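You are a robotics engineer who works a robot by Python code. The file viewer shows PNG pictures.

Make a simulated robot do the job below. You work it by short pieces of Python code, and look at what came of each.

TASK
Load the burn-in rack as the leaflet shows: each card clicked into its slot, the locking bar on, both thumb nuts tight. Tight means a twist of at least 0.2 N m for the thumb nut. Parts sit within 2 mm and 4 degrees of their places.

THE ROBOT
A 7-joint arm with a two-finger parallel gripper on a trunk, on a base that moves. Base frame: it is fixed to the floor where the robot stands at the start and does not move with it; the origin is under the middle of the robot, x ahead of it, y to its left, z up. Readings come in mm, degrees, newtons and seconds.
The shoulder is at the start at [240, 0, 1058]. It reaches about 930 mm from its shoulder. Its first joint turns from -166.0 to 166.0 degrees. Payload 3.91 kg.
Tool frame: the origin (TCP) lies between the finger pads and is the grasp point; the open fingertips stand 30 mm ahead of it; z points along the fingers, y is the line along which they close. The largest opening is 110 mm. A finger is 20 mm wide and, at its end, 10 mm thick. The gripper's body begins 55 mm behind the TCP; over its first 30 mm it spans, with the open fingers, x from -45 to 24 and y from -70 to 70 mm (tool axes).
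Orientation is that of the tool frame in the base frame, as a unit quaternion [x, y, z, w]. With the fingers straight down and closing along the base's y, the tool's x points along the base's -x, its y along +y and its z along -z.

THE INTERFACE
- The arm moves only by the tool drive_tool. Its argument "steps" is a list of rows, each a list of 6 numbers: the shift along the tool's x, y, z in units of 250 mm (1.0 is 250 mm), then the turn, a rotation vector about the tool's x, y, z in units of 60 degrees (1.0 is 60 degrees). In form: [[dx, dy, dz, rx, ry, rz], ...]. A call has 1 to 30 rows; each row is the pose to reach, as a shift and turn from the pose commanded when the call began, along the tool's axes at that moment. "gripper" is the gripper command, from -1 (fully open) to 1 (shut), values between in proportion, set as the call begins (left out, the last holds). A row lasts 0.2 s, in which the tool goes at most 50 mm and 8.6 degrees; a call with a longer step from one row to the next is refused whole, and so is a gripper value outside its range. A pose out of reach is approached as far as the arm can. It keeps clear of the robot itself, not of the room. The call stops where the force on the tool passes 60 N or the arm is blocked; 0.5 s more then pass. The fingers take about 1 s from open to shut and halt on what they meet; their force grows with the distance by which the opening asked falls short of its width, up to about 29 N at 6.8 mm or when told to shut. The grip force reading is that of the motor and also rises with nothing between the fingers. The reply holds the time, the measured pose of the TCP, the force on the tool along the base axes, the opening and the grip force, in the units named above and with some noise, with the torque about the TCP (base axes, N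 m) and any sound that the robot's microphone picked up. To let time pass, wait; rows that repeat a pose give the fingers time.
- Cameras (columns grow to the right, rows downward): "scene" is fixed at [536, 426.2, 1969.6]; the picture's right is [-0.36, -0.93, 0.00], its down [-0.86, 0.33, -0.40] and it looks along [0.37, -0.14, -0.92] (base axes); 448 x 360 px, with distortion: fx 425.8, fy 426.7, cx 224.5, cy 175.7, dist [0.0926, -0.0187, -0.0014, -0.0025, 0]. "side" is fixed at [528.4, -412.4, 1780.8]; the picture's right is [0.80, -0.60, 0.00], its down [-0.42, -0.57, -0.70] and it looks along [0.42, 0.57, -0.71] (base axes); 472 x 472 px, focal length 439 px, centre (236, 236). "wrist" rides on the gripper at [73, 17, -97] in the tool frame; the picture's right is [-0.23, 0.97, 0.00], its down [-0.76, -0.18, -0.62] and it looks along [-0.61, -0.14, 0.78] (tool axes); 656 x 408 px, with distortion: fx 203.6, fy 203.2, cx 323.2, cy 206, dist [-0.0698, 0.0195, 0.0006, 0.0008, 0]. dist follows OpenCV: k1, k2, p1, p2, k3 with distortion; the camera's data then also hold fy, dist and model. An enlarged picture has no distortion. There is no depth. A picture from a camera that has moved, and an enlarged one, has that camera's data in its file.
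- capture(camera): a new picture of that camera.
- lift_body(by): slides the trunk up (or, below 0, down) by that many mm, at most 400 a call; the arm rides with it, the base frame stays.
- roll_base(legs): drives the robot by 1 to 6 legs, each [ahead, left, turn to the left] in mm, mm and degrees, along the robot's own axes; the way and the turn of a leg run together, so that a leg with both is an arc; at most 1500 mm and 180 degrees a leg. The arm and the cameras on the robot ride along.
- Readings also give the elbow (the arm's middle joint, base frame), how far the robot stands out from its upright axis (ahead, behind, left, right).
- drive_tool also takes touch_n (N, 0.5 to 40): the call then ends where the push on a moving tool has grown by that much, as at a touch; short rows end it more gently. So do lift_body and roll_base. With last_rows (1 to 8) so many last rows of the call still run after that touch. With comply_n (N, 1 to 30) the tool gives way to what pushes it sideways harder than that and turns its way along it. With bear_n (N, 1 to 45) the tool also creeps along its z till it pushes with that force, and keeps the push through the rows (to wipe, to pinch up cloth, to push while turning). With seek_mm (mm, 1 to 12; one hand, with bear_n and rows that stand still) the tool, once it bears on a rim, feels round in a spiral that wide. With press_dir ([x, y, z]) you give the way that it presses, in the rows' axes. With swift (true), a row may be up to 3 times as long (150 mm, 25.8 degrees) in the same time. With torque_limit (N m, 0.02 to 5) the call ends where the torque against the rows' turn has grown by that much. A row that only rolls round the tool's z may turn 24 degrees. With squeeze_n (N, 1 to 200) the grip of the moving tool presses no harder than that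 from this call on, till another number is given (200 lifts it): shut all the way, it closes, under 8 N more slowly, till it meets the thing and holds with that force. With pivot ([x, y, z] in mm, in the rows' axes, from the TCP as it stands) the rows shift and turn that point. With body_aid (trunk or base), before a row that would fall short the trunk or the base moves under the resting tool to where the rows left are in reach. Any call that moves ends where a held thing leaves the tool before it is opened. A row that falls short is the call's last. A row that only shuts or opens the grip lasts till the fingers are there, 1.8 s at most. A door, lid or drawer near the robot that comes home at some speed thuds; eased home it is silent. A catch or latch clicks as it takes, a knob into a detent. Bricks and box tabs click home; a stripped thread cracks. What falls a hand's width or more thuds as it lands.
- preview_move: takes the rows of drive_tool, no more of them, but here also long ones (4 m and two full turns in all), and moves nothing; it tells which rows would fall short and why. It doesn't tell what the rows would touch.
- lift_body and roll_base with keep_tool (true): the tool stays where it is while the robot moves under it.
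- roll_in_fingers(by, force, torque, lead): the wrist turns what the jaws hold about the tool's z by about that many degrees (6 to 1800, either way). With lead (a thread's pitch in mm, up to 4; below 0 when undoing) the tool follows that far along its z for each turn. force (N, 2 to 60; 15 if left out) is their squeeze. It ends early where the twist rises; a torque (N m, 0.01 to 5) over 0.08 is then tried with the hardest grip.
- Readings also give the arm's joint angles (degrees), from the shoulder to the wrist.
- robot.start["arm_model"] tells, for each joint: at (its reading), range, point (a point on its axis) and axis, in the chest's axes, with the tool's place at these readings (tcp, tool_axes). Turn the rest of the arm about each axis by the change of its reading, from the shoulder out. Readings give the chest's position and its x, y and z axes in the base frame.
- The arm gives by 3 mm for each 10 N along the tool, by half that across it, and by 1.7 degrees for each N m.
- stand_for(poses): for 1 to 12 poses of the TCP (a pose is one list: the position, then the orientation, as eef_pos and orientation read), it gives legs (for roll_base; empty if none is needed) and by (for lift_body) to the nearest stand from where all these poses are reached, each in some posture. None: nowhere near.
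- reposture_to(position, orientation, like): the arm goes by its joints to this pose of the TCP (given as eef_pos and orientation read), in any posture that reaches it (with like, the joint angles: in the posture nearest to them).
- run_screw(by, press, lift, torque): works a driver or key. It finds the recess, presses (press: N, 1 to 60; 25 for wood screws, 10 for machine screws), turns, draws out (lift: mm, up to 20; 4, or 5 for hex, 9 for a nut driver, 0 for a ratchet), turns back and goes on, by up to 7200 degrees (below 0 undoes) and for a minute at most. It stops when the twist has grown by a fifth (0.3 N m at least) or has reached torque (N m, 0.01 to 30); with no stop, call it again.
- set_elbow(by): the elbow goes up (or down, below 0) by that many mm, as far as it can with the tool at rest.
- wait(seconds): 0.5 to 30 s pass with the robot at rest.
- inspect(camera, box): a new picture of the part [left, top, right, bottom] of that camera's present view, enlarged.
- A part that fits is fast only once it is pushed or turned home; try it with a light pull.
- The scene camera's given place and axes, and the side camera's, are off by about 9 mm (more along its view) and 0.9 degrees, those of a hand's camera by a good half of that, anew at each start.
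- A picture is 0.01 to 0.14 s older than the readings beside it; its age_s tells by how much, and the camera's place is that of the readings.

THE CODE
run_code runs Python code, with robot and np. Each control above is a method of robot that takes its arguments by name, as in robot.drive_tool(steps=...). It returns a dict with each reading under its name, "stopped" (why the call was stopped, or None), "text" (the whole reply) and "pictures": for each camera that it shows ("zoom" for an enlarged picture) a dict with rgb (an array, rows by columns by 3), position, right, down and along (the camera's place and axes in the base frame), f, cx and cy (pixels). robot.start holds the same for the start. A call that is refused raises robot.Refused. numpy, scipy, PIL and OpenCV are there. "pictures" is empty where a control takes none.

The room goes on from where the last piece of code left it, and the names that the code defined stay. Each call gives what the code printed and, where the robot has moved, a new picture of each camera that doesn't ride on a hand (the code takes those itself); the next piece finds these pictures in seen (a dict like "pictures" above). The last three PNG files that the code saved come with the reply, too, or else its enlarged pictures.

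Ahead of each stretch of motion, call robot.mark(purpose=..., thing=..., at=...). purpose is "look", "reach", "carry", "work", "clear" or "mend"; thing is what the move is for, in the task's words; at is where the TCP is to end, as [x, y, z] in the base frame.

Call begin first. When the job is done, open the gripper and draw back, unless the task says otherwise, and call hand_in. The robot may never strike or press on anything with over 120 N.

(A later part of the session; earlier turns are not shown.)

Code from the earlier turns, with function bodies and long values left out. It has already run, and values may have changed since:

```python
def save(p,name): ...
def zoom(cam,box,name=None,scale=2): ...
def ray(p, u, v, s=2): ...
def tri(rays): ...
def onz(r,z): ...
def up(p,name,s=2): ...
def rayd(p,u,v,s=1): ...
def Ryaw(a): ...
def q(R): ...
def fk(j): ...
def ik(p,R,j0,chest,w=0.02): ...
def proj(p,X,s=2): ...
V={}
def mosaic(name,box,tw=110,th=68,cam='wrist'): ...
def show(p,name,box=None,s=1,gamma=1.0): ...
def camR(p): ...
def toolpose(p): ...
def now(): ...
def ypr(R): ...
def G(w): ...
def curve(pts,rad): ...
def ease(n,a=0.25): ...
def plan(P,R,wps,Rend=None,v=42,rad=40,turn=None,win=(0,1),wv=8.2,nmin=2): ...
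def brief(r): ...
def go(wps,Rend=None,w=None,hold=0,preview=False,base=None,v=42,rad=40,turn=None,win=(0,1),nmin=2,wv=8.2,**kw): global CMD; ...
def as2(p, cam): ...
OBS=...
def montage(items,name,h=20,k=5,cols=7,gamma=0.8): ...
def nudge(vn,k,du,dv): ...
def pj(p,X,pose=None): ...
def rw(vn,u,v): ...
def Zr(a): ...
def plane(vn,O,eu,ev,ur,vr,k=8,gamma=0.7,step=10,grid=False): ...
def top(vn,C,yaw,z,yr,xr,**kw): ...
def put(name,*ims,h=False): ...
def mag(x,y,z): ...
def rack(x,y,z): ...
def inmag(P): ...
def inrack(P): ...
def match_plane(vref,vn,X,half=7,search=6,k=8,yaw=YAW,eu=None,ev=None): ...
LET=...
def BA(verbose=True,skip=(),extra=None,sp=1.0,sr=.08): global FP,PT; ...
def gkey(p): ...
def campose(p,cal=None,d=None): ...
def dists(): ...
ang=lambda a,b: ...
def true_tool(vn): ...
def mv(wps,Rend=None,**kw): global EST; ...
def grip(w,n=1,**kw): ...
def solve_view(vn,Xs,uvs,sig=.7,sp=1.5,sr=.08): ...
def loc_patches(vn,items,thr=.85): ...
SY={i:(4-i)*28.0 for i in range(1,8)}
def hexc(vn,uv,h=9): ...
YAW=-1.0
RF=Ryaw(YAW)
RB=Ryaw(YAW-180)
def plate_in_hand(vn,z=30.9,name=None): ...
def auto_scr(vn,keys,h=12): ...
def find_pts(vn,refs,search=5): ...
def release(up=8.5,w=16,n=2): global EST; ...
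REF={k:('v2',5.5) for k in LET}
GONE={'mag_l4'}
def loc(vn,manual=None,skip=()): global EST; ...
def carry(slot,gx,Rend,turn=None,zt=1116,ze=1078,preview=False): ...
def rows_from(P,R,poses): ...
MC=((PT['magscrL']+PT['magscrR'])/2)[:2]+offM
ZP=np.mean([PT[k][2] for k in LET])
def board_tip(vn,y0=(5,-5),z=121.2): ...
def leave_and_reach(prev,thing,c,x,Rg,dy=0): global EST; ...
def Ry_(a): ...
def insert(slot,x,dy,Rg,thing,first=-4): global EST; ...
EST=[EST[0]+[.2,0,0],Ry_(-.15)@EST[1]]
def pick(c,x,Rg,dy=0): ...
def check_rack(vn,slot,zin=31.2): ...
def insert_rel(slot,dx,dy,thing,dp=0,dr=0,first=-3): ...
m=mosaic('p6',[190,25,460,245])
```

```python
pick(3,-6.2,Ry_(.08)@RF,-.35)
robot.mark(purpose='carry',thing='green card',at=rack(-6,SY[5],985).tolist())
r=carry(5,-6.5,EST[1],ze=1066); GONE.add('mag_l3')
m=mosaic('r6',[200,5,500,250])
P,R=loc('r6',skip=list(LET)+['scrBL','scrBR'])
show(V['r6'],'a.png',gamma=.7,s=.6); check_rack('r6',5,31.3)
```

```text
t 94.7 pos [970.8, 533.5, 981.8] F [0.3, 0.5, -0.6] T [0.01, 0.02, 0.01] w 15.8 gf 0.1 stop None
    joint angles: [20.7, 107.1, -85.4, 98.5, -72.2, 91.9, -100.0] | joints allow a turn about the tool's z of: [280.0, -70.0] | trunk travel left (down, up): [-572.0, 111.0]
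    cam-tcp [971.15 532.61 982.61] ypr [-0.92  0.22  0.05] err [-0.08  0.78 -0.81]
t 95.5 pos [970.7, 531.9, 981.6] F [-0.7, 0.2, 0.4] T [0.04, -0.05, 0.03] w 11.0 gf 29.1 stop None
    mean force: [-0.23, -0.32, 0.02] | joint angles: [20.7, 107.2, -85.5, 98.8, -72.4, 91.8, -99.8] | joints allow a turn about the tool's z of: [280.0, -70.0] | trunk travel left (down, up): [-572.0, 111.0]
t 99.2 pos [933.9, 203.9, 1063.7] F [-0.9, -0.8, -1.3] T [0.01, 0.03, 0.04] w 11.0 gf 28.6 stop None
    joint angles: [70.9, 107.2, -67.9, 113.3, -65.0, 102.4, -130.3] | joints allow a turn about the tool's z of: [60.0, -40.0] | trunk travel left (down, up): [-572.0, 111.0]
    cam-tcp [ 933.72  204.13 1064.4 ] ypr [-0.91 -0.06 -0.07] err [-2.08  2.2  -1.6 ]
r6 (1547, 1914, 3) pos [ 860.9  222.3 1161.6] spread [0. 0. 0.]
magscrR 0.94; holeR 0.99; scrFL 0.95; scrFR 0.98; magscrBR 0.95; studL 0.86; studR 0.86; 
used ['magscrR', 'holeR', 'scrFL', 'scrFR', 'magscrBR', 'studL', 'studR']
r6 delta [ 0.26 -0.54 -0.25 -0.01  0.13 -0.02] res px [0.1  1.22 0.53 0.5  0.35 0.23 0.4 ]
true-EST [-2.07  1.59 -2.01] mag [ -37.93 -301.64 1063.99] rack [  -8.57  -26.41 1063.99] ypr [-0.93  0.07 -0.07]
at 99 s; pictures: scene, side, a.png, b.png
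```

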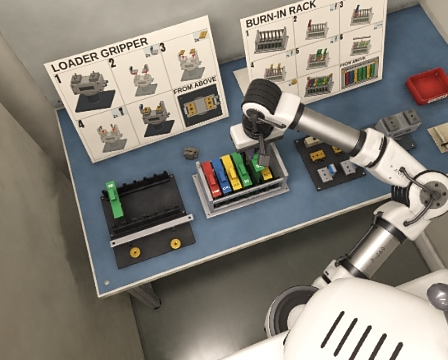

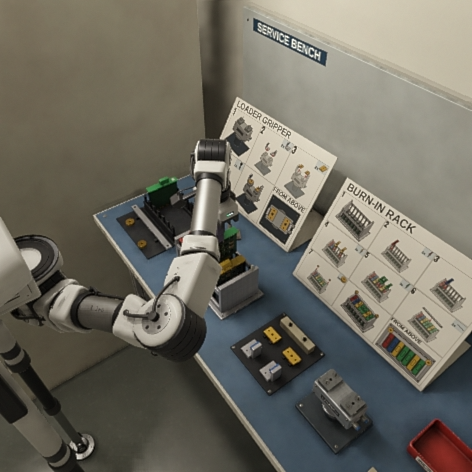

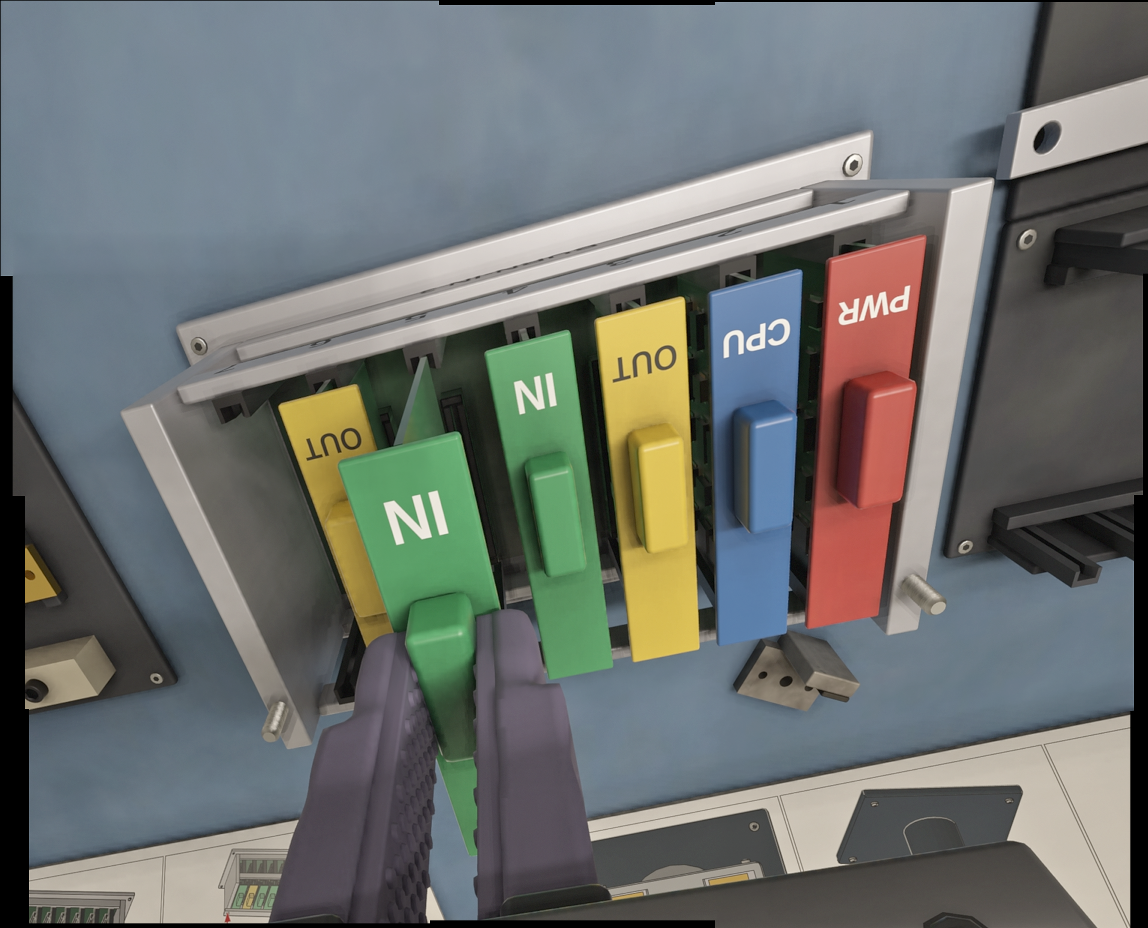

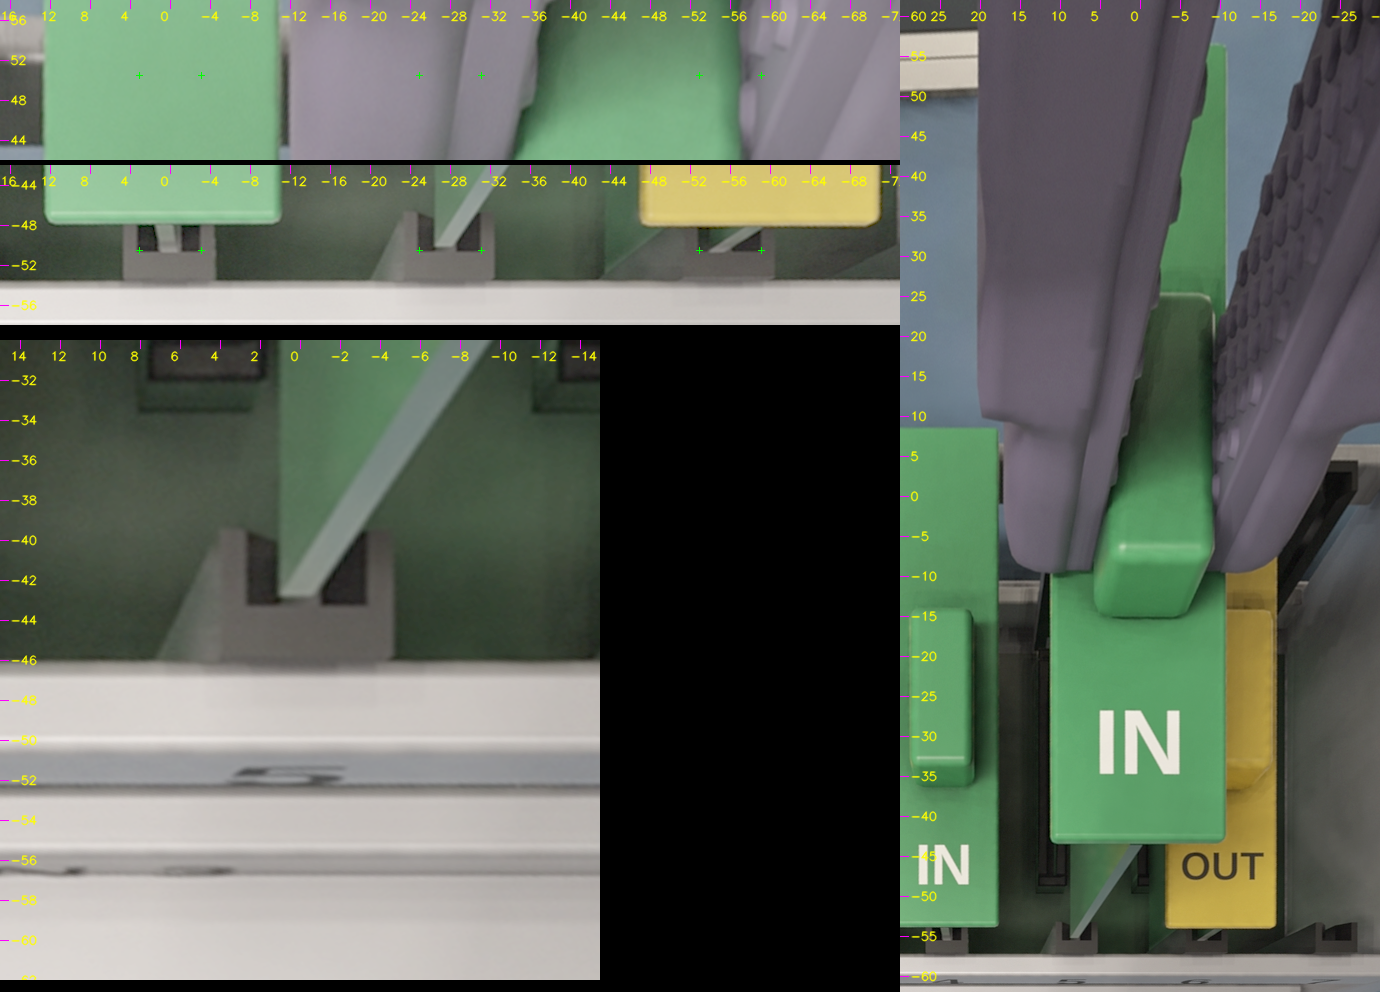

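```python
def tip_report(vn,tipx,tipy,zt=115.2):
    P,R=true_tool(vn); print('tip in rack',inrack(P+R@np.array([-tipx,tipy,zt])))
r=mv([EST[0]+Zr(YAW)@np.array([1.7,-1.4,-5.5])],v=4)
m=mosaic('r6b',[200,5,500,250])
P,R=loc('r6b',skip=list(LET)+['scrBL','scrBR'])
check_rack('r6b',5,31.3); tip_report('r6b',-42.85,.25)
```

```text
t 99.9 pos [937.7, 201.0, 1060.2] F [-0.4, 0.2, -1.0] T [0.01, -0.01, 0.02] w 11.0 gf 29.1 stop None
    joint angles: [70.9, 106.7, -68.4, 113.1, -65.7, 102.2, -130.7] | joints allow a turn about the tool's z of: [60.0, -40.0] | trunk travel left (down, up): [-572.0, 111.0]
    cam-tcp [ 937.18  200.75 1059.9 ] ypr [-0.94 -0.04 -0.15] err [ 1.74 -1.37  1.41]
r6b (1547, 1914, 3) pos [ 864.4  219.1 1157.1] spread [0. 0. 0.]
magscrR 0.94; holeR 0.99; scrFL 0.94; scrFR 0.98; magscrBR 0.95; studL 0.86; studR 0.85; 
used ['magscrR', 'holeR', 'scrFL', 'scrFR', 'magscrBR', 'studL', 'studR']
r6b delta [-0.29  0.57 -0.5   0.09  0.15  0.  ] res px [0.16 1.41 0.61 0.57 0.32 0.32 0.33]
true-EST [ 1.21 -0.63  0.7 ] mag [ -35.02 -303.67 1059.19] rack [  -5.65  -28.44 1059.19] ypr [-0.94  0.11 -0.06]
tip in rack [-48.72 -28.37 944.07]
at 100 s; pictures: scene, side, b.png
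```

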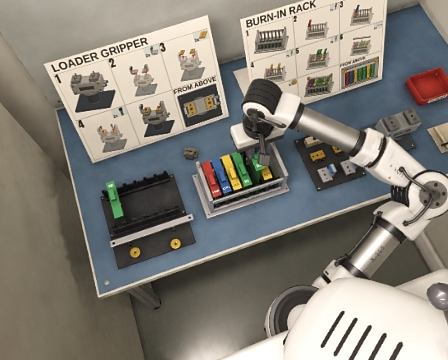

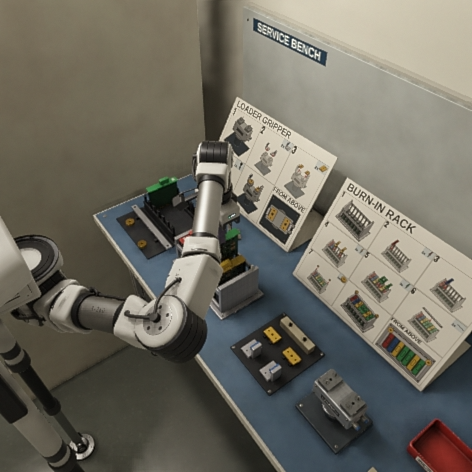

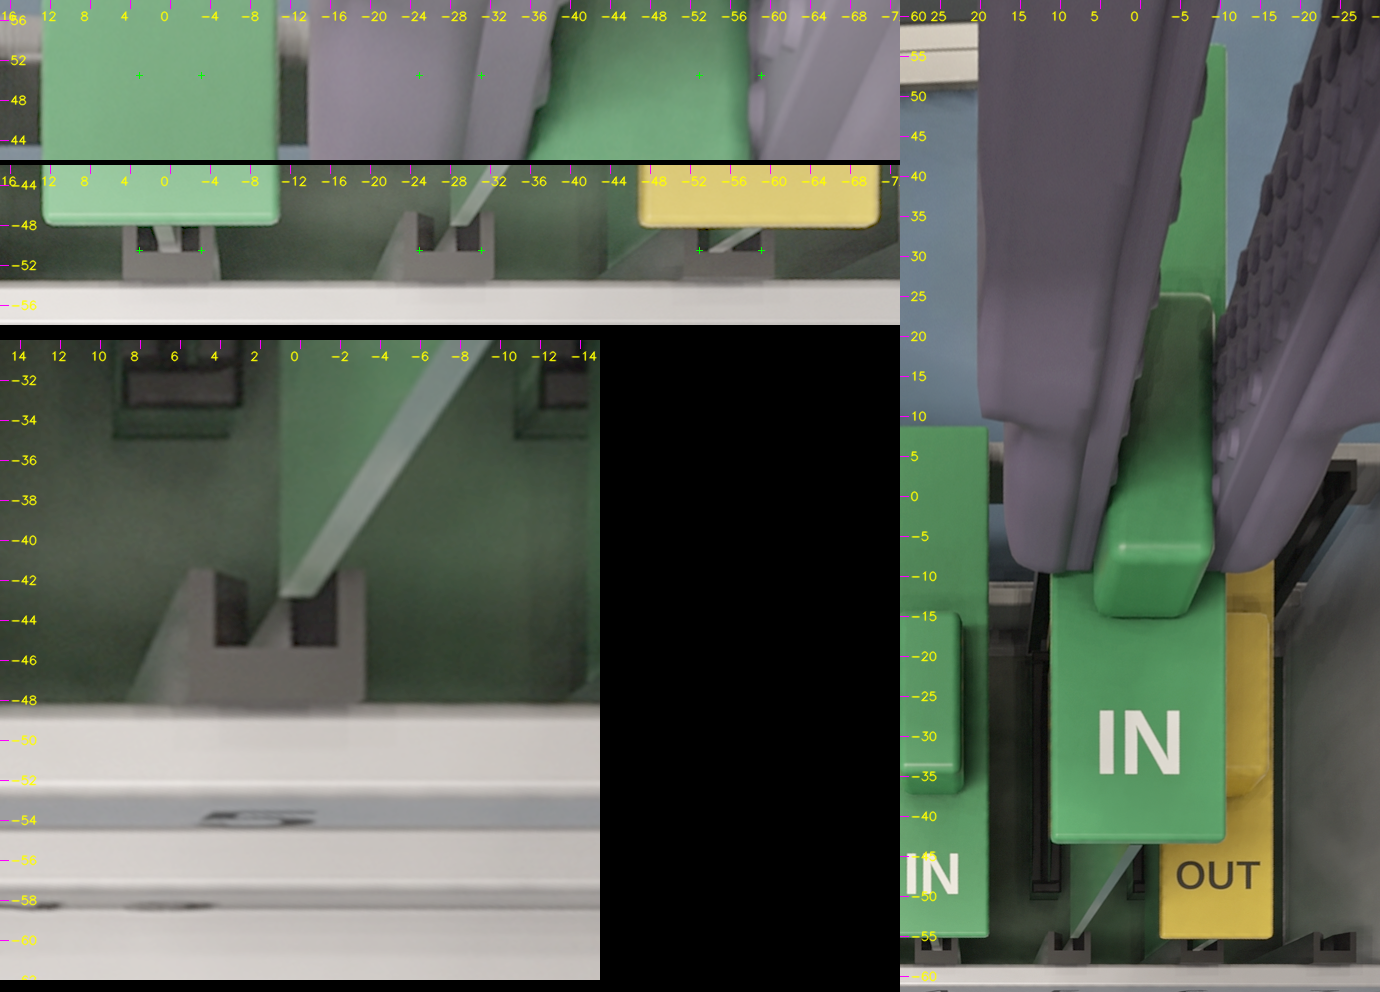

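```python
r=insert_rel(5,-.75,.4,'green card',first=-1)
m=mosaic('s6',[230,60,450,250]); show(m,'a.png',gamma=0.8,s=.6)
```

```text
t 103.8 pos [936.0, 201.5, 990.2] F [-0.4, 0.5, -1.7] T [0.03, -0.07, 0.02] w 11.0 gf 29.2 stop stopped in row 10: the force on the tool changed by as much as was asked; the commanded pose now lies on the row's line, as far along as the tool got
    joint angles: [71.7, 101.6, -74.8, 118.7, -72.4, 97.3, -129.1] | joints allow a turn about the tool's z of: [110.0, -40.0] | trunk travel left (down, up): [-573.0, 109.0] | stopped in row 10: the force on the tool changed by as much as was asked; the commanded pose now lies on the row's line, as far along as the tool got
    rack [ -6.62 -28.01 990.81] [-0.87  0.04  0.08]
t 105.8 pos [935.9, 200.9, 986.1] F [-5.1, -0.3, 17.9] T [0.06, 0.1, -0.01] w 11.0 gf 29.0 stop None
    joint angles: [71.6, 101.2, -75.6, 118.8, -73.1, 96.9, -129.2] | joints allow a turn about the tool's z of: [130.0, -40.0] | trunk travel left (down, up): [-573.0, 109.0] | heard: snap
    cam-tcp [935.38 202.01 986.61] ypr [-0.89 -0.03  0.08] err [-0.52  0.12  9.17]
s6 (1179, 1381, 3) pos [ 862.6  219.9 1083.9] spread [0. 0. 0.]
at 106 s; pictures: scene, side, a.png
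```

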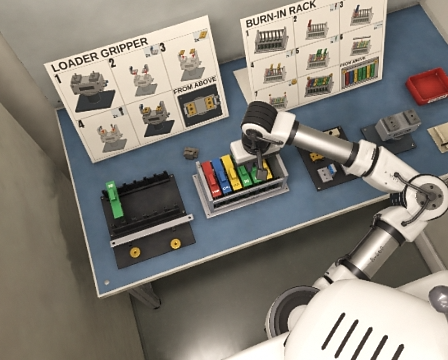

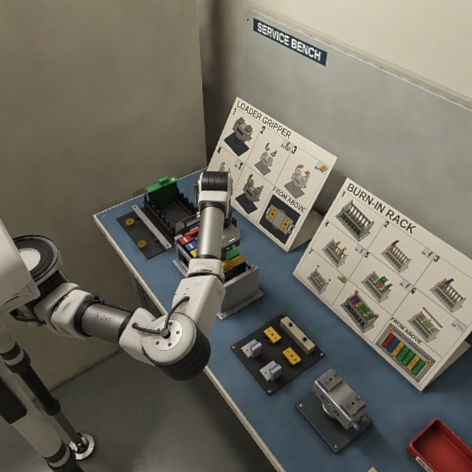

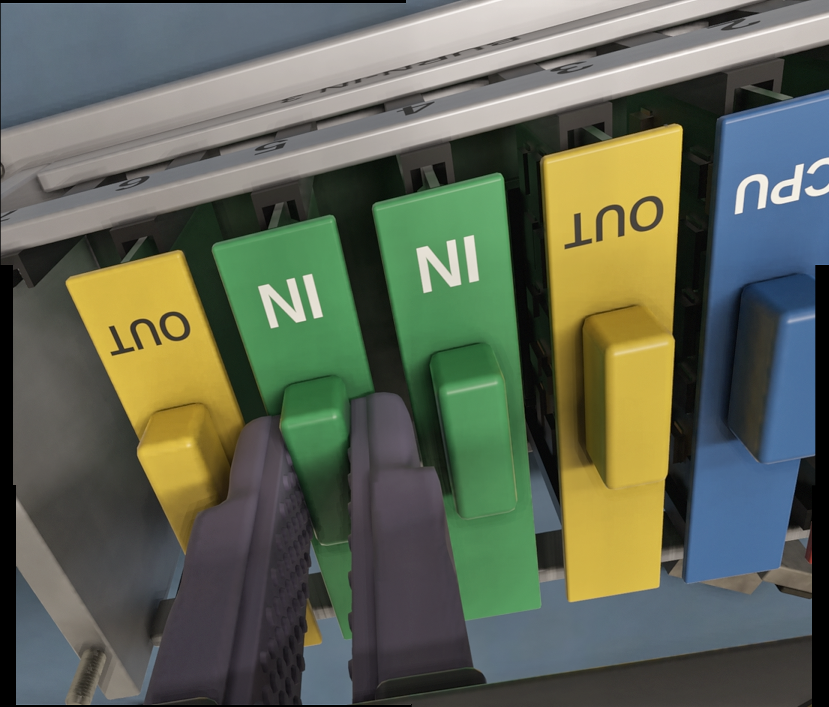

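```python
r=leave_and_reach('green card','green card',2,6.3,RF)
m=mosaic('p7',[190,5,445,245]); show(m,'a.png',gamma=0.8,s=.6)
P,R=loc('p7',skip=['scrBL','scrFL','scrFR','scrBR','studL','studR'])
put('b.png',top('p7',MC,YAW,ZP,(95,20),(55,-55),k=8,step=5))
```

```text
t 106.7 pos [937.8, 201.2, 984.7] F [-0.4, 0.0, -0.1] T [0.01, -0.03, 0.02] w 15.8 gf 0.1 stop None
    joint angles: [71.6, 101.2, -75.5, 118.6, -73.1, 97.0, -129.4] | joints allow a turn about the tool's z of: [120.0, -40.0] | trunk travel left (down, up): [-573.0, 109.0]
t 110.3 pos [985.0, 560.3, 999.9] F [-0.4, -0.4, -0.2] T [-0.01, -0.04, -0.02] w 15.8 gf 0.1 stop None
    joint angles: [15.5, 109.6, -87.1, 91.6, -70.4, 92.2, -101.9] | joints allow a turn about the tool's z of: [280.0, -70.0] | trunk travel left (down, up): [-573.0, 109.0]
    cam-tcp [ 984.63  560.89 1000.75] ypr [-0.87 -0.06  0.06] err [ 0.39 -0.17 -1.25]
p7 (1511, 1639, 3) pos [ 911.8  578.8 1098. ] spread [0. 0. 0.]
mag_l2 0.62; magscrL 0.97; holeL 0.97; magscrBR 0.34; 
used ['mag_l2', 'magscrL', 'holeL']
p7 delta [-0.06  0.41  0.66 -0.01 -0.    0.01] res px [0.06 0.14 0.51]
true-EST [ 0.33  0.25 -0.59] mag [   6.63   56.95 1001.41] rack [  35.99  332.18 1001.41] ypr [-0.86 -0.06  0.05]
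at 110 s; pictures: scene, side, a.png, b.png
```

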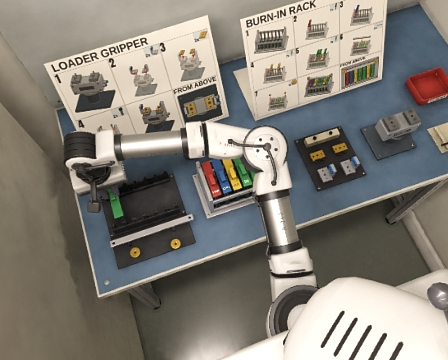

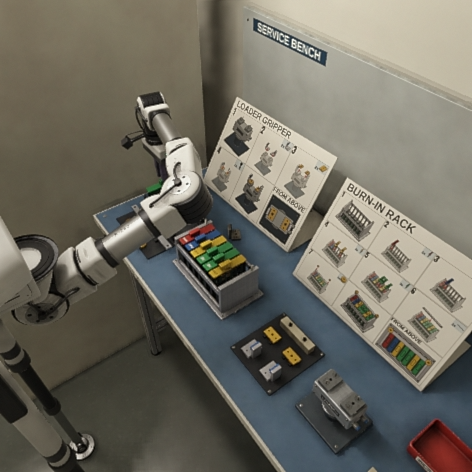

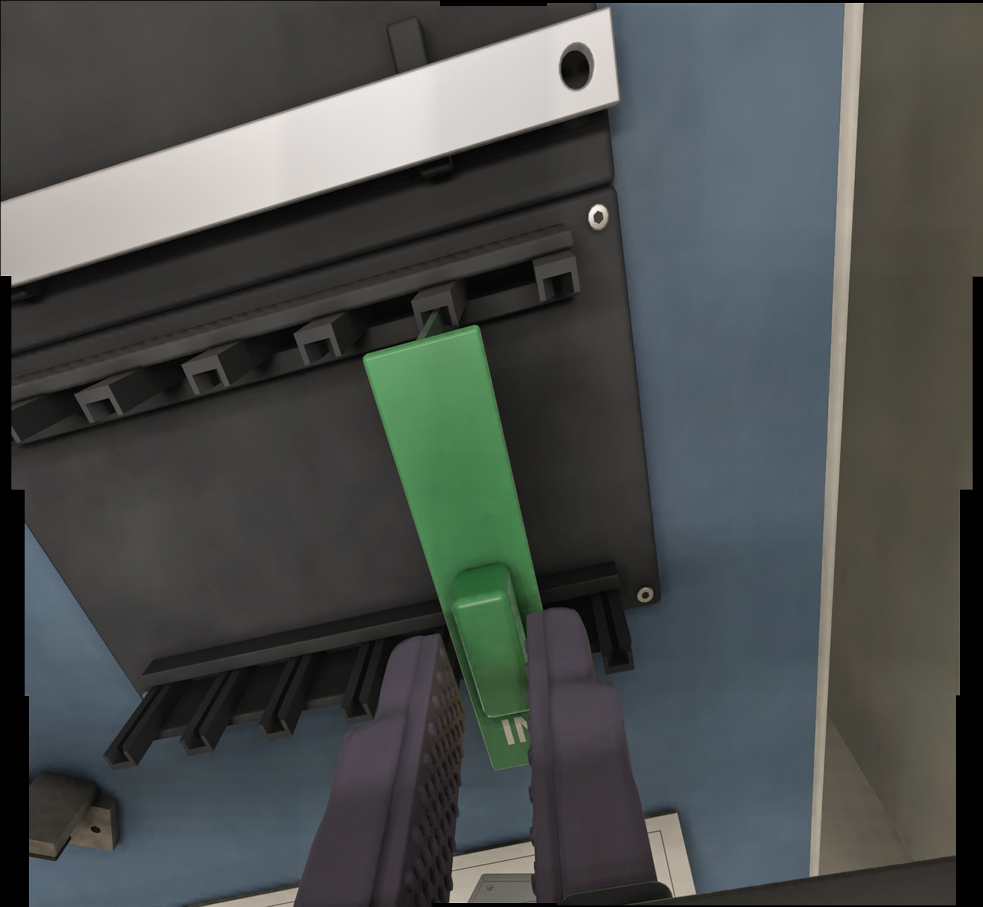

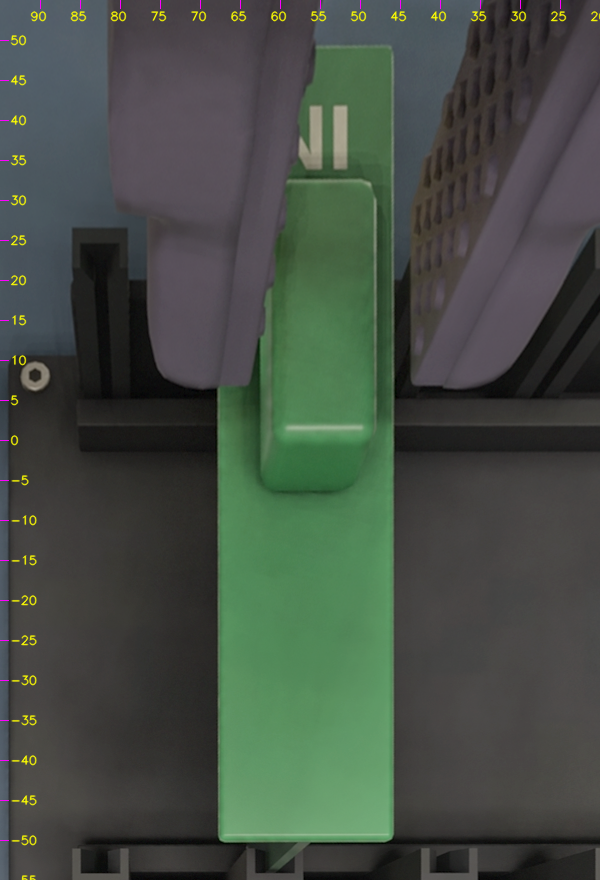

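```python
pick(2,6.3,RF,0)
robot.mark(purpose='carry',thing='green card',at=rack(-6,SY[7],985).tolist())
r=carry(7,-6.4,RB,-180,ze=1066); GONE.add('mag_l2')
m=mosaic('r7',[100,10,420,250])
REF['studLb']=('r2',2.8); PT['studLb']=PT['studL']; OBS['r2']['studLb']=OBS['r2']['studL']
P,R=loc('r7',skip=list(LET)+['scrFL','scrFR','studL'])
show(V['r7'],'a.png',gamma=.7,s=.6); check_rack('r7',7,31.3)
```

```text
t 111.5 pos [984.4, 559.8, 983.0] F [0.1, -0.6, -0.3] T [-0.02, -0.02, 0.01] w 15.8 gf 0.1 stop None
    joint angles: [15.8, 108.3, -88.3, 92.8, -71.7, 90.7, -101.5] | joints allow a turn about the tool's z of: [280.0, -70.0] | trunk travel left (down, up): [-573.0, 109.0]
    cam-tcp [985.   560.5  984.14] ypr [-0.89 -0.16 -0.1 ] err [ 0.76 -0.56  0.71]
t 112.2 pos [984.4, 559.8, 982.9] F [0.2, 0.1, -0.1] T [0.01, -0.01, 0.0] w 10.9 gf 28.7 stop None
    mean force: [0.38, 0.07, -0.12] | joint angles: [15.8, 108.3, -88.4, 92.8, -71.7, 90.7, -101.0] | joints allow a turn about the tool's z of: [280.0, -70.0] | trunk travel left (down, up): [-573.0, 109.0]
t 118.5 pos [934.0, 145.5, 1064.4] F [-0.6, 0.2, -0.7] T [0.03, -0.01, -0.02] w 10.9 gf 29.2 stop None
    joint angles: [78.8, 111.0, -71.3, 110.8, -63.5, 98.8, 39.0] | joints allow a turn about the tool's z of: [20.0, -210.0] | trunk travel left (down, up): [-573.0, 109.0]
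    cam-tcp [ 933.97  145.38 1064.07] ypr [178.83  -0.01  -0.06] err [-0.95 -0.55 -1.93]
r7 (1527, 2032, 3) pos [1006.6  127.1 1161.4] spread [0. 0. 0.]
magscrR 0.2; holeR 0.43; scrBL 0.52; magscrBR 0.88; scrBR 0.83; nutR 0.93; nutL 0.91; studR 0.41; studLb 0.87; 
used ['magscrBR', 'scrBR', 'nutR', 'nutL', 'studLb']
r7 delta [-0.59 -0.32  0.86  0.03 -0.09 -0.05] res px [0.18 0.13 0.32 0.1  0.21]
true-EST [-1.36 -0.78 -1.17] mag [ -37.12 -360.01 1064.83] rack [  -7.76  -84.78 1064.83] ypr [178.78  -0.1   -0.03]
at 119 s; pictures: scene, side, a.png, b.png
```

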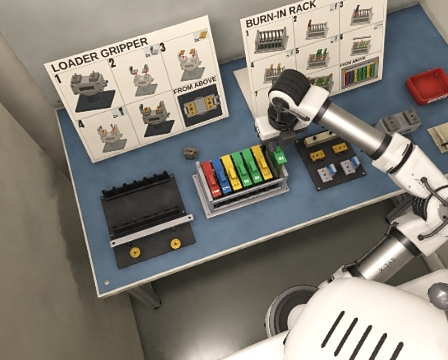

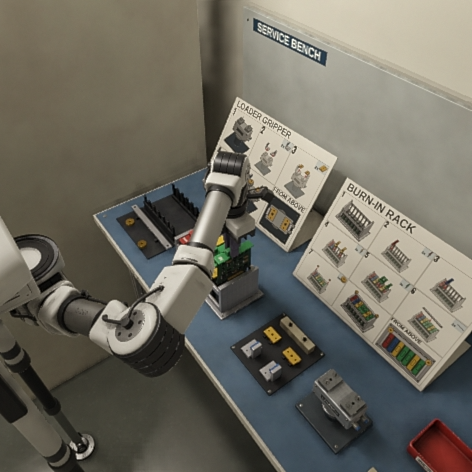

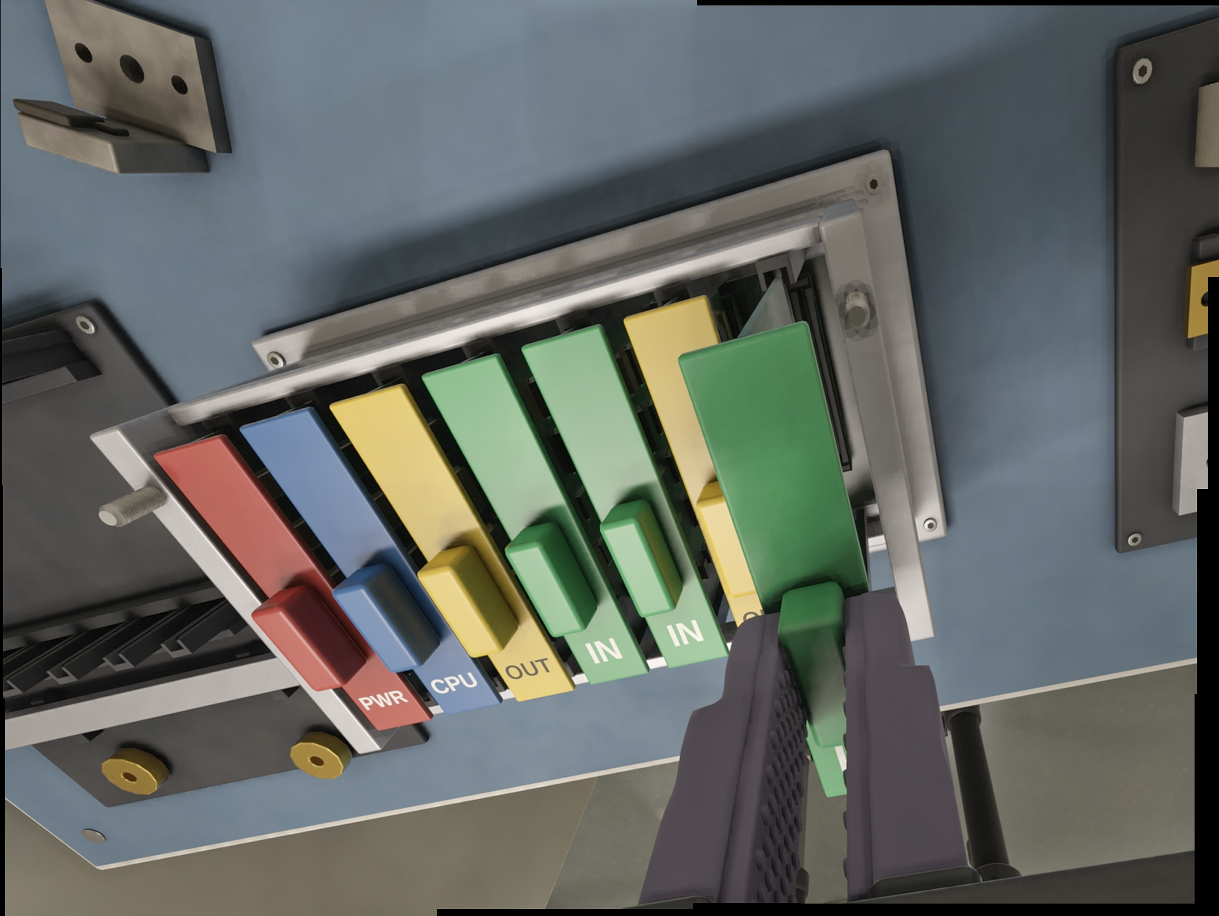

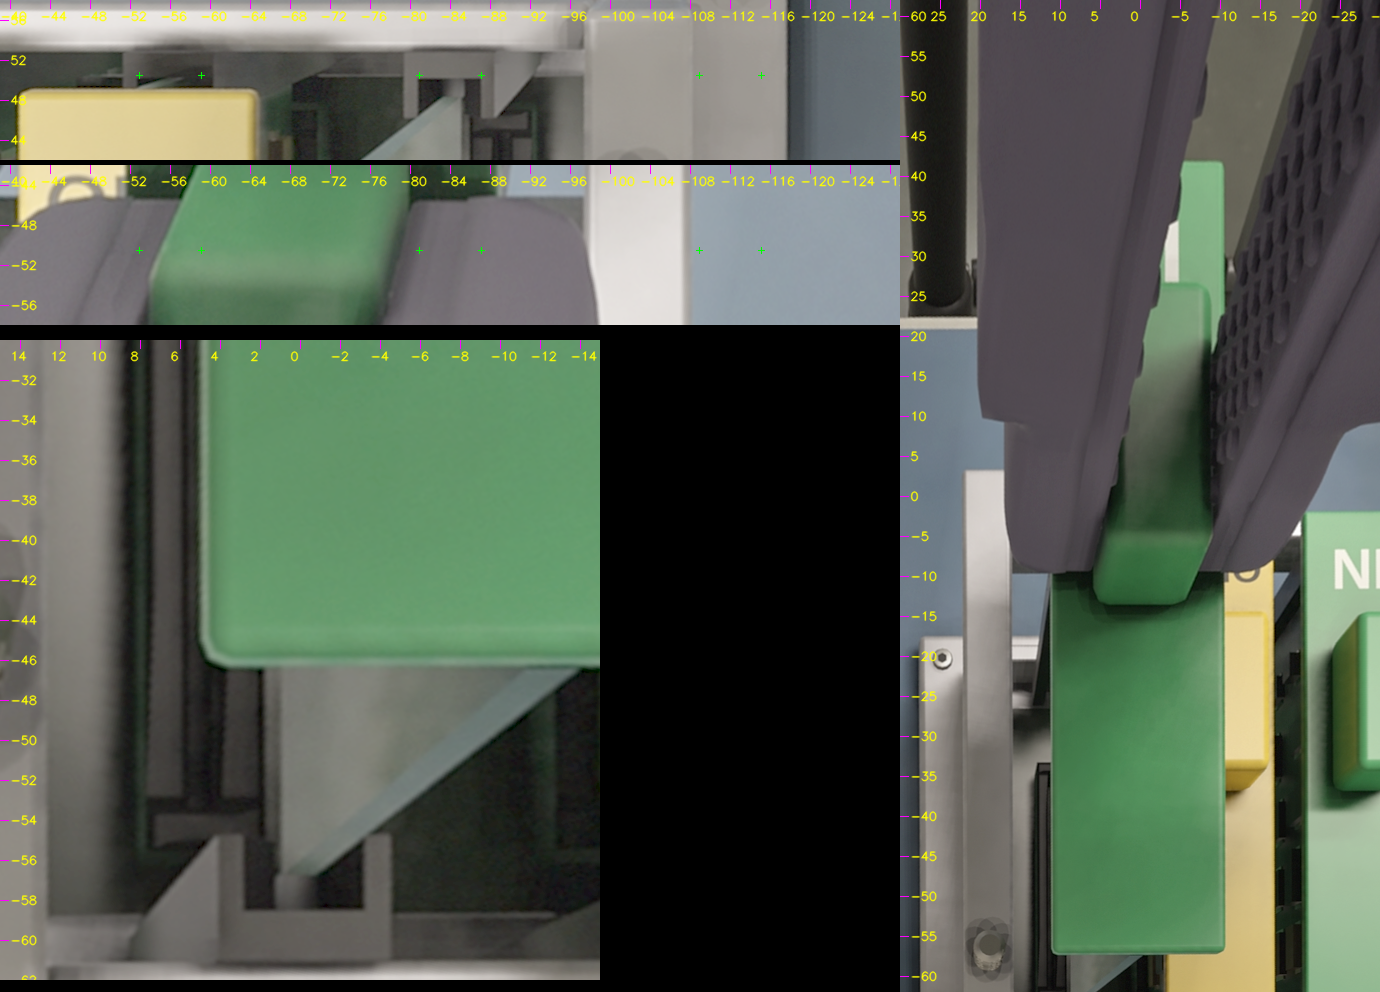

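```python
tip_report('r7',-56.75,.2)
r=insert_rel(7,-.2,.7,'green card',first=-3)
m=mosaic('s7',[130,40,420,250]); show(m,'a.png',gamma=0.8,s=.6)
```

```text
tip in rack [ 49.19 -85.26 949.72]
t 122.5 pos [933.7, 145.8, 992.5] F [0.5, 0.7, -1.8] T [0.1, 0.01, 0.01] w 10.9 gf 28.6 stop stopped in row 10: the force on the tool changed by as much as was asked; the commanded pose now lies on the row's line, as far along as the tool got
    joint angles: [79.4, 106.3, -78.2, 116.5, -70.2, 92.6, 40.7] | joints allow a turn about the tool's z of: [60.0, -210.0] | trunk travel left (down, up): [-574.0, 108.0] | stopped in row 10: the force on the tool changed by as much as was asked; the commanded pose now lies on the row's line, as far along as the tool got
    rack [ -7.7  -83.8  992.33] [178.9   -0.24   0.18]
t 124.3 pos [934.0, 147.0, 987.7] F [0.7, 0.8, 18.3] T [-0.02, -0.08, 0.03] w 10.9 gf 29.3 stop None
    joint angles: [79.2, 106.1, -78.9, 116.9, -71.1, 92.0, 41.0] | joints allow a turn about the tool's z of: [70.0, -210.0] | trunk travel left (down, up): [-574.0, 108.0] | heard: snap
    cam-tcp [933.43 145.57 988.77] ypr [178.86  -0.46  -0.17] err [ 0.07 -0.31 11.33]
s7 (1334, 1837, 3) pos [1005.3  127.5 1086.7] spread [0. 0. 0.]
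at 124 s; pictures: scene, side, a.png
```

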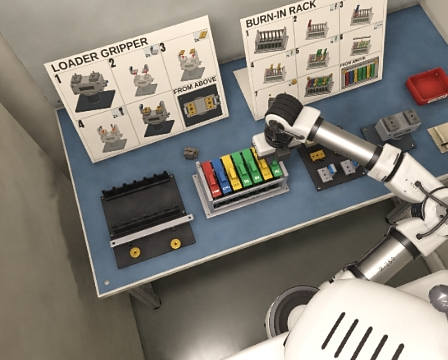

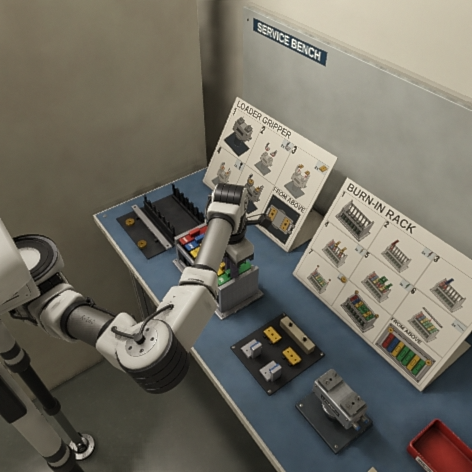

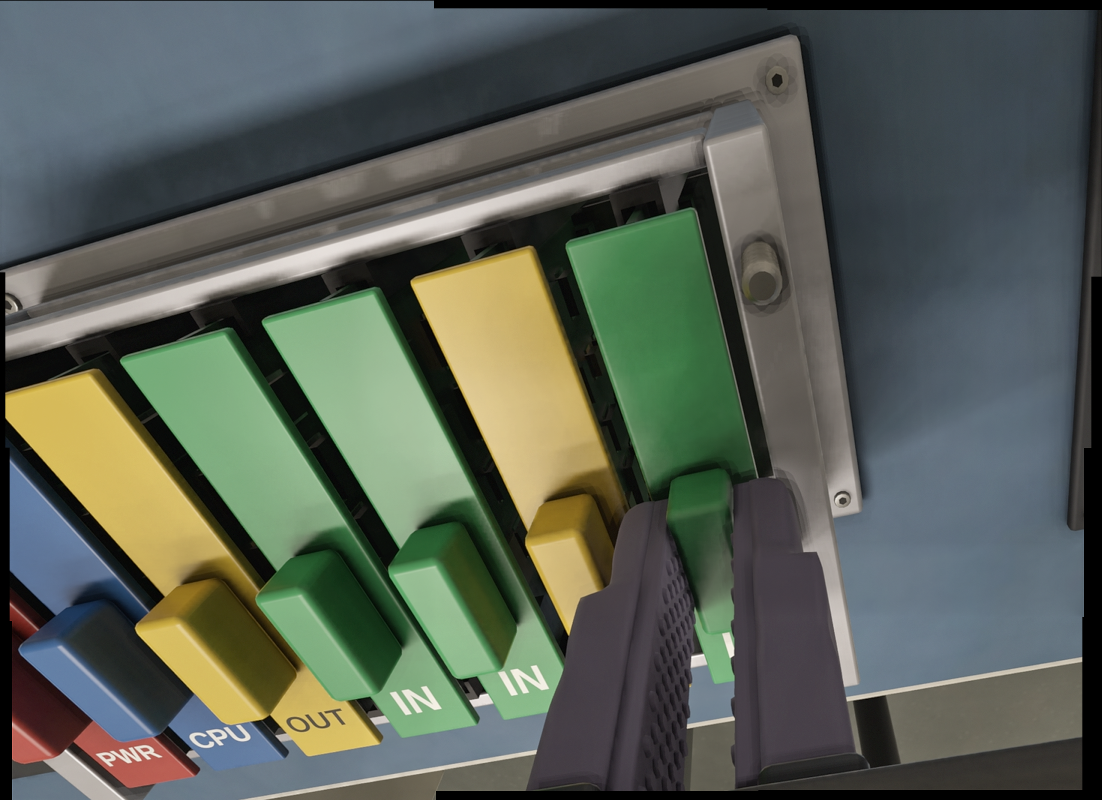

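```python
for k in ['holeL','holeR','bar_fl','bar_bl','bar_fr','bar_br','nutL','nutR','magscrL']: print(k,PT[k],inmag(PT[k]))
BC=(PT['holeL']+PT['holeR'])/2; BYAW=ang('holeL','holeR'); print(BC,BYAW)
P,R=true_tool('p7')
a=plane('p7',P+R@np.array([10,0,0]),R[:,1],R[:,2],(35,-35),(-30,38),k=9,step=5,gamma=.6)
b=plane('p7',np.r_[PT['holeL'][:2],PT['holeL'][2]],Zr(YAW)[:,1],Zr(YAW)[:,0],(20,-50),(40,-28),k=9,step=5,gamma=.6)
put('a.png',a,b,h=True)
# end face of the bar and of the magazine, seen from the rack side
Z=Zr(YAW)
a=plane('r6',mag(0,inmag(PT['bar_fr'])[1],0),Z[:,0],[0,0,1],(-105,-65),(885,855),k=16,step=2,gamma=.7)
b=plane('D_mag',mag(0,inmag(PT['bar_fr'])[1],0),Z[:,0],[0,0,1],(-105,-65),(885,855),k=16,step=2,gamma=.7)
put('b.png',a,b,h=True)
a=plane('r3',mag(0,-92,0),Z[:,0],[0,0,1],(-75,-30),(925,850),k=9,step=5,gamma=.5)
b=plane('r2',mag(0,-92,0),Z[:,0],[0,0,1],(-75,-30),(925,850),k=9,step=5,gamma=.5)
c=plane('D_mag',mag(0,-92,0),Z[:,0],[0,0,1],(-75,-30),(925,850),k=9,step=5,gamma=.5)
put('c.png',a,b,c,h=True)
```

```text
holeL [894.28 603.   873.89] [-84.38  97.06 873.89]
holeR [890.75 397.02 873.83] [ -84.31 -108.95  873.83]
bar_fl [886.87 611.86 873.36] [-91.94 105.79 873.36]
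bar_bl [902.19 611.46 874.19] [-76.62 105.66 874.19]
bar_fr [882.81 388.14 873.04] [ -92.09 -117.96  873.04]
bar_br [898.24 388.26 874.1 ] [ -76.67 -117.58  874.1 ]
nutL [853.23 558.41 868.67] [-124.64   51.76  868.67]
nutR [837.81 453.63 868.67] [-138.23  -53.28  868.67]
magscrL [923.05 604.48 857.74] [-55.63  99.04 857.74]
[892.51 500.01 873.86] -0.9803847004134214
at 124 s; pictures: a.png, b.png, c.png
```

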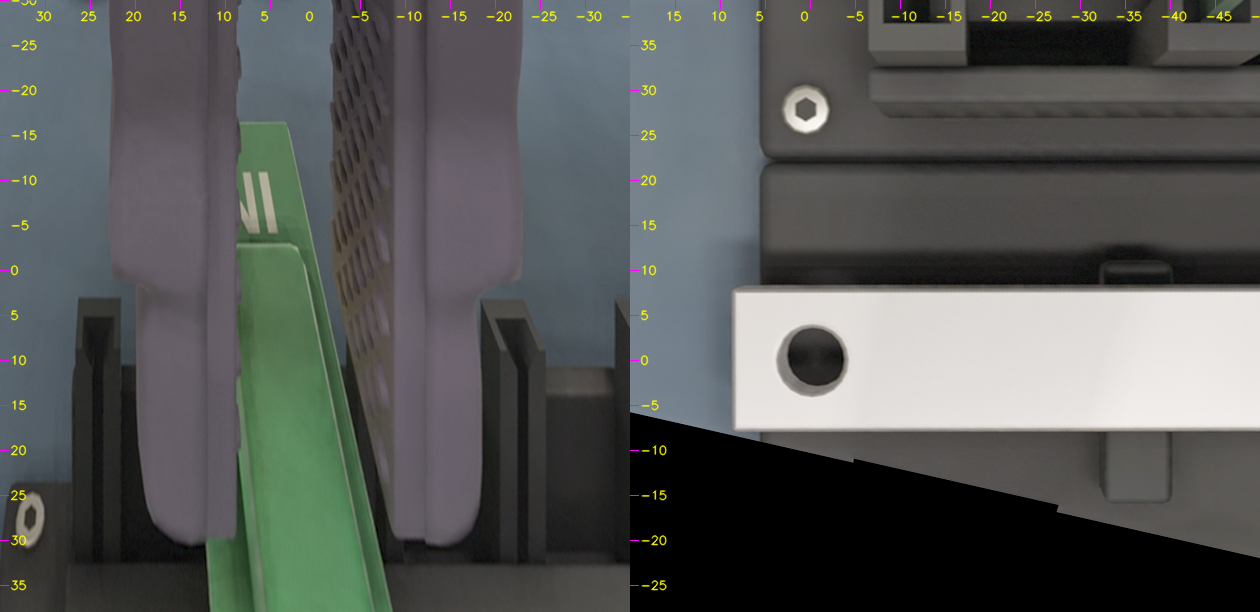

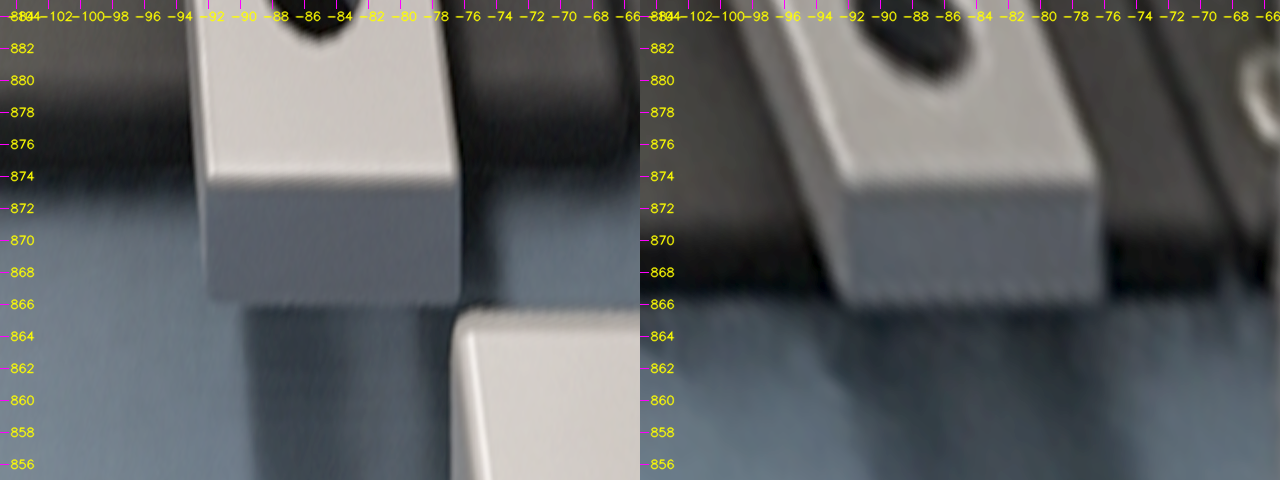

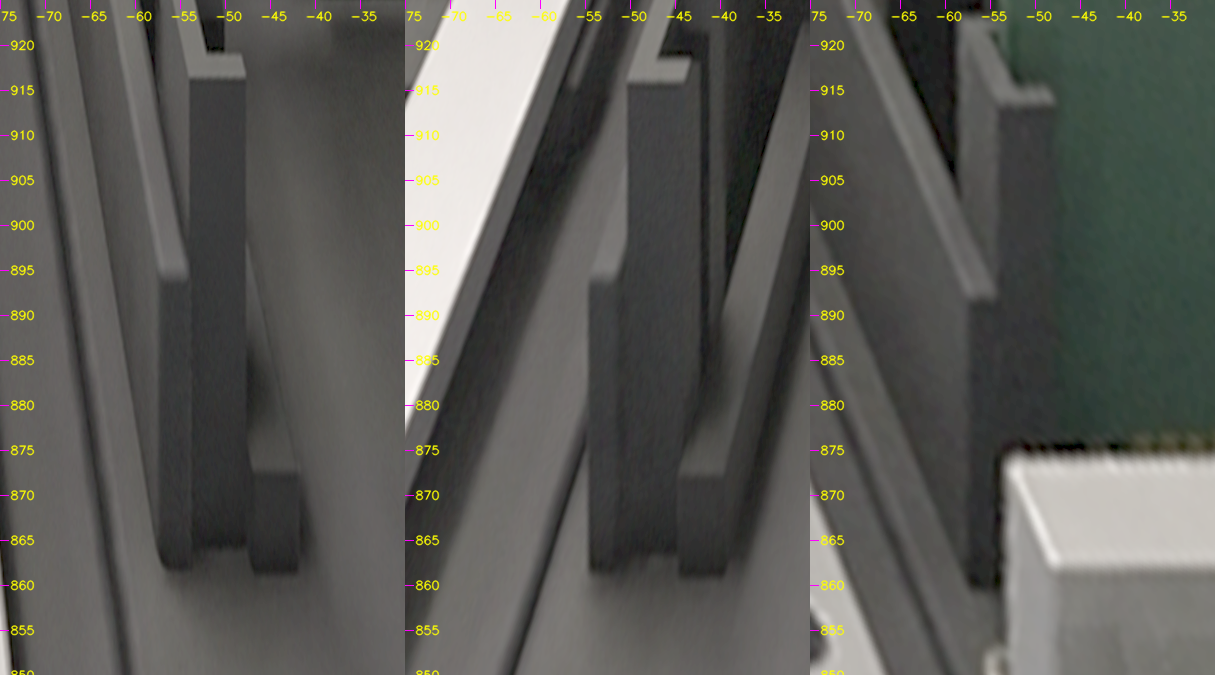

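```python
def barp(x,y,z): return np.r_[BC[:2],0]+Zr(BYAW)@np.array([x,y,0.])+[0,0,z]
def inbar(P): return Zr(-BYAW)@(P-np.r_[BC[:2],0])
RS=Ryaw(BYAW-90); GY=27.
EST[0][2]+=1.0
robot.mark(purpose='clear',thing='green card',at=(EST[0]+[0,0,38]).tolist())
r=release(7.5); EST[0][2]+=1.8
assert r['gripper_width']>14.5
wps=[np.r_[EST[0][:2],1036],barp(0,GY,1030),barp(0,GY,914)]
out,s=curve([EST[0]]+wps,[24,70]); win=(40/s[-1],1-75/s[-1])
mv(wps,RS,v=40,rad=[24,70],turn=90,win=win,preview=True)
```

```text
t 125.3 pos [932.7, 146.7, 985.6] F [-0.6, -0.4, 0.2] T [-0.03, 0.03, -0.01] w 16.2 gf 0.0 stop None
    joint angles: [79.3, 106.1, -78.9, 117.0, -70.7, 92.2, 41.0] | joints allow a turn about the tool's z of: [60.0, -210.0] | trunk travel left (down, up): [-574.0, 108.0]
19 rows; every row is in reach
at 125 s; pictures: scene, side
```

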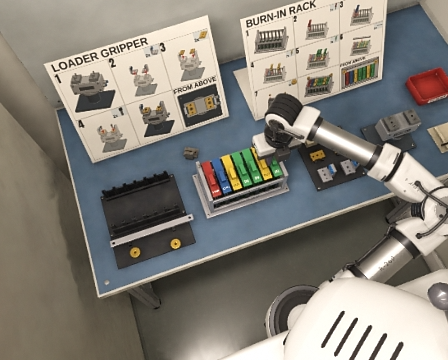

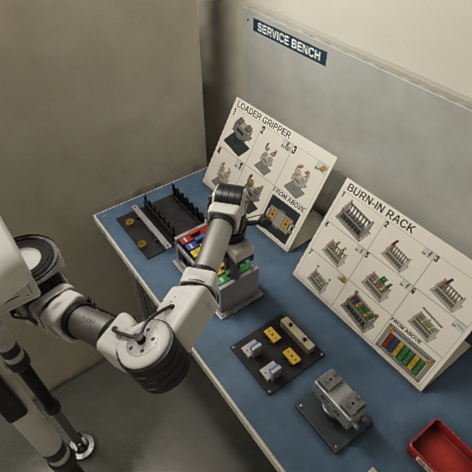

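```python
wps=[np.r_[EST[0][:2],1036],barp(0,GY,1030),barp(0,GY,922)]
out,s=curve([EST[0]]+wps,[24,65]); win=(40/s[-1],1-65/s[-1])
robot.mark(purpose='reach',thing='locking bar',at=barp(0,GY,897.5).tolist())
r=mv(wps,RS,v=40,rad=[24,65],turn=90,win=win)
m=mosaic('pb',[190,0,450,250]); show(m,'a.png',gamma=0.8,s=.7)
P,R=loc('pb',skip=list(LET)+['scrBL','scrFL','scrFR','scrBR','studL','studR','studLb']); print(inbar(P))
```

```text
t 129.7 pos [893.0, 526.8, 920.7] F [0.4, 0.3, -0.2] T [0.03, 0.01, -0.02] w 16.2 gf 0.1 stop None
    joint angles: [23.6, 101.8, -87.4, 115.8, -78.2, 87.3, 3.4] | joints allow a turn about the tool's z of: [170.0, -170.0] | trunk travel left (down, up): [-574.0, 108.0]
    cam-tcp [893.34 525.7  920.39] ypr [-90.97  -0.04  -0.  ] err [ 0.36 -1.31 -1.61]
pb (1574, 1670, 3) pos [ 911.4  598.4 1017.7] spread [0. 0. 0.]
magscrR 0.44; magscrL 0.95; holeL 0.95; nutR 0.42; nutL 0.9; 
used ['magscrL', 'holeL', 'nutL']
pb delta [-0.4   0.48  1.31  0.    0.   -0.05] res px [0.11 0.23 0.23]
true-EST [-0.09 -0.81 -0.3 ] mag [-84.44  20.24 921.7 ] rack [-55.08 295.47 921.7 ] ypr [-91.02  -0.04   0.  ]
[ -0.09  26.19 921.7 ]
at 130 s; pictures: scene, side, a.png
```

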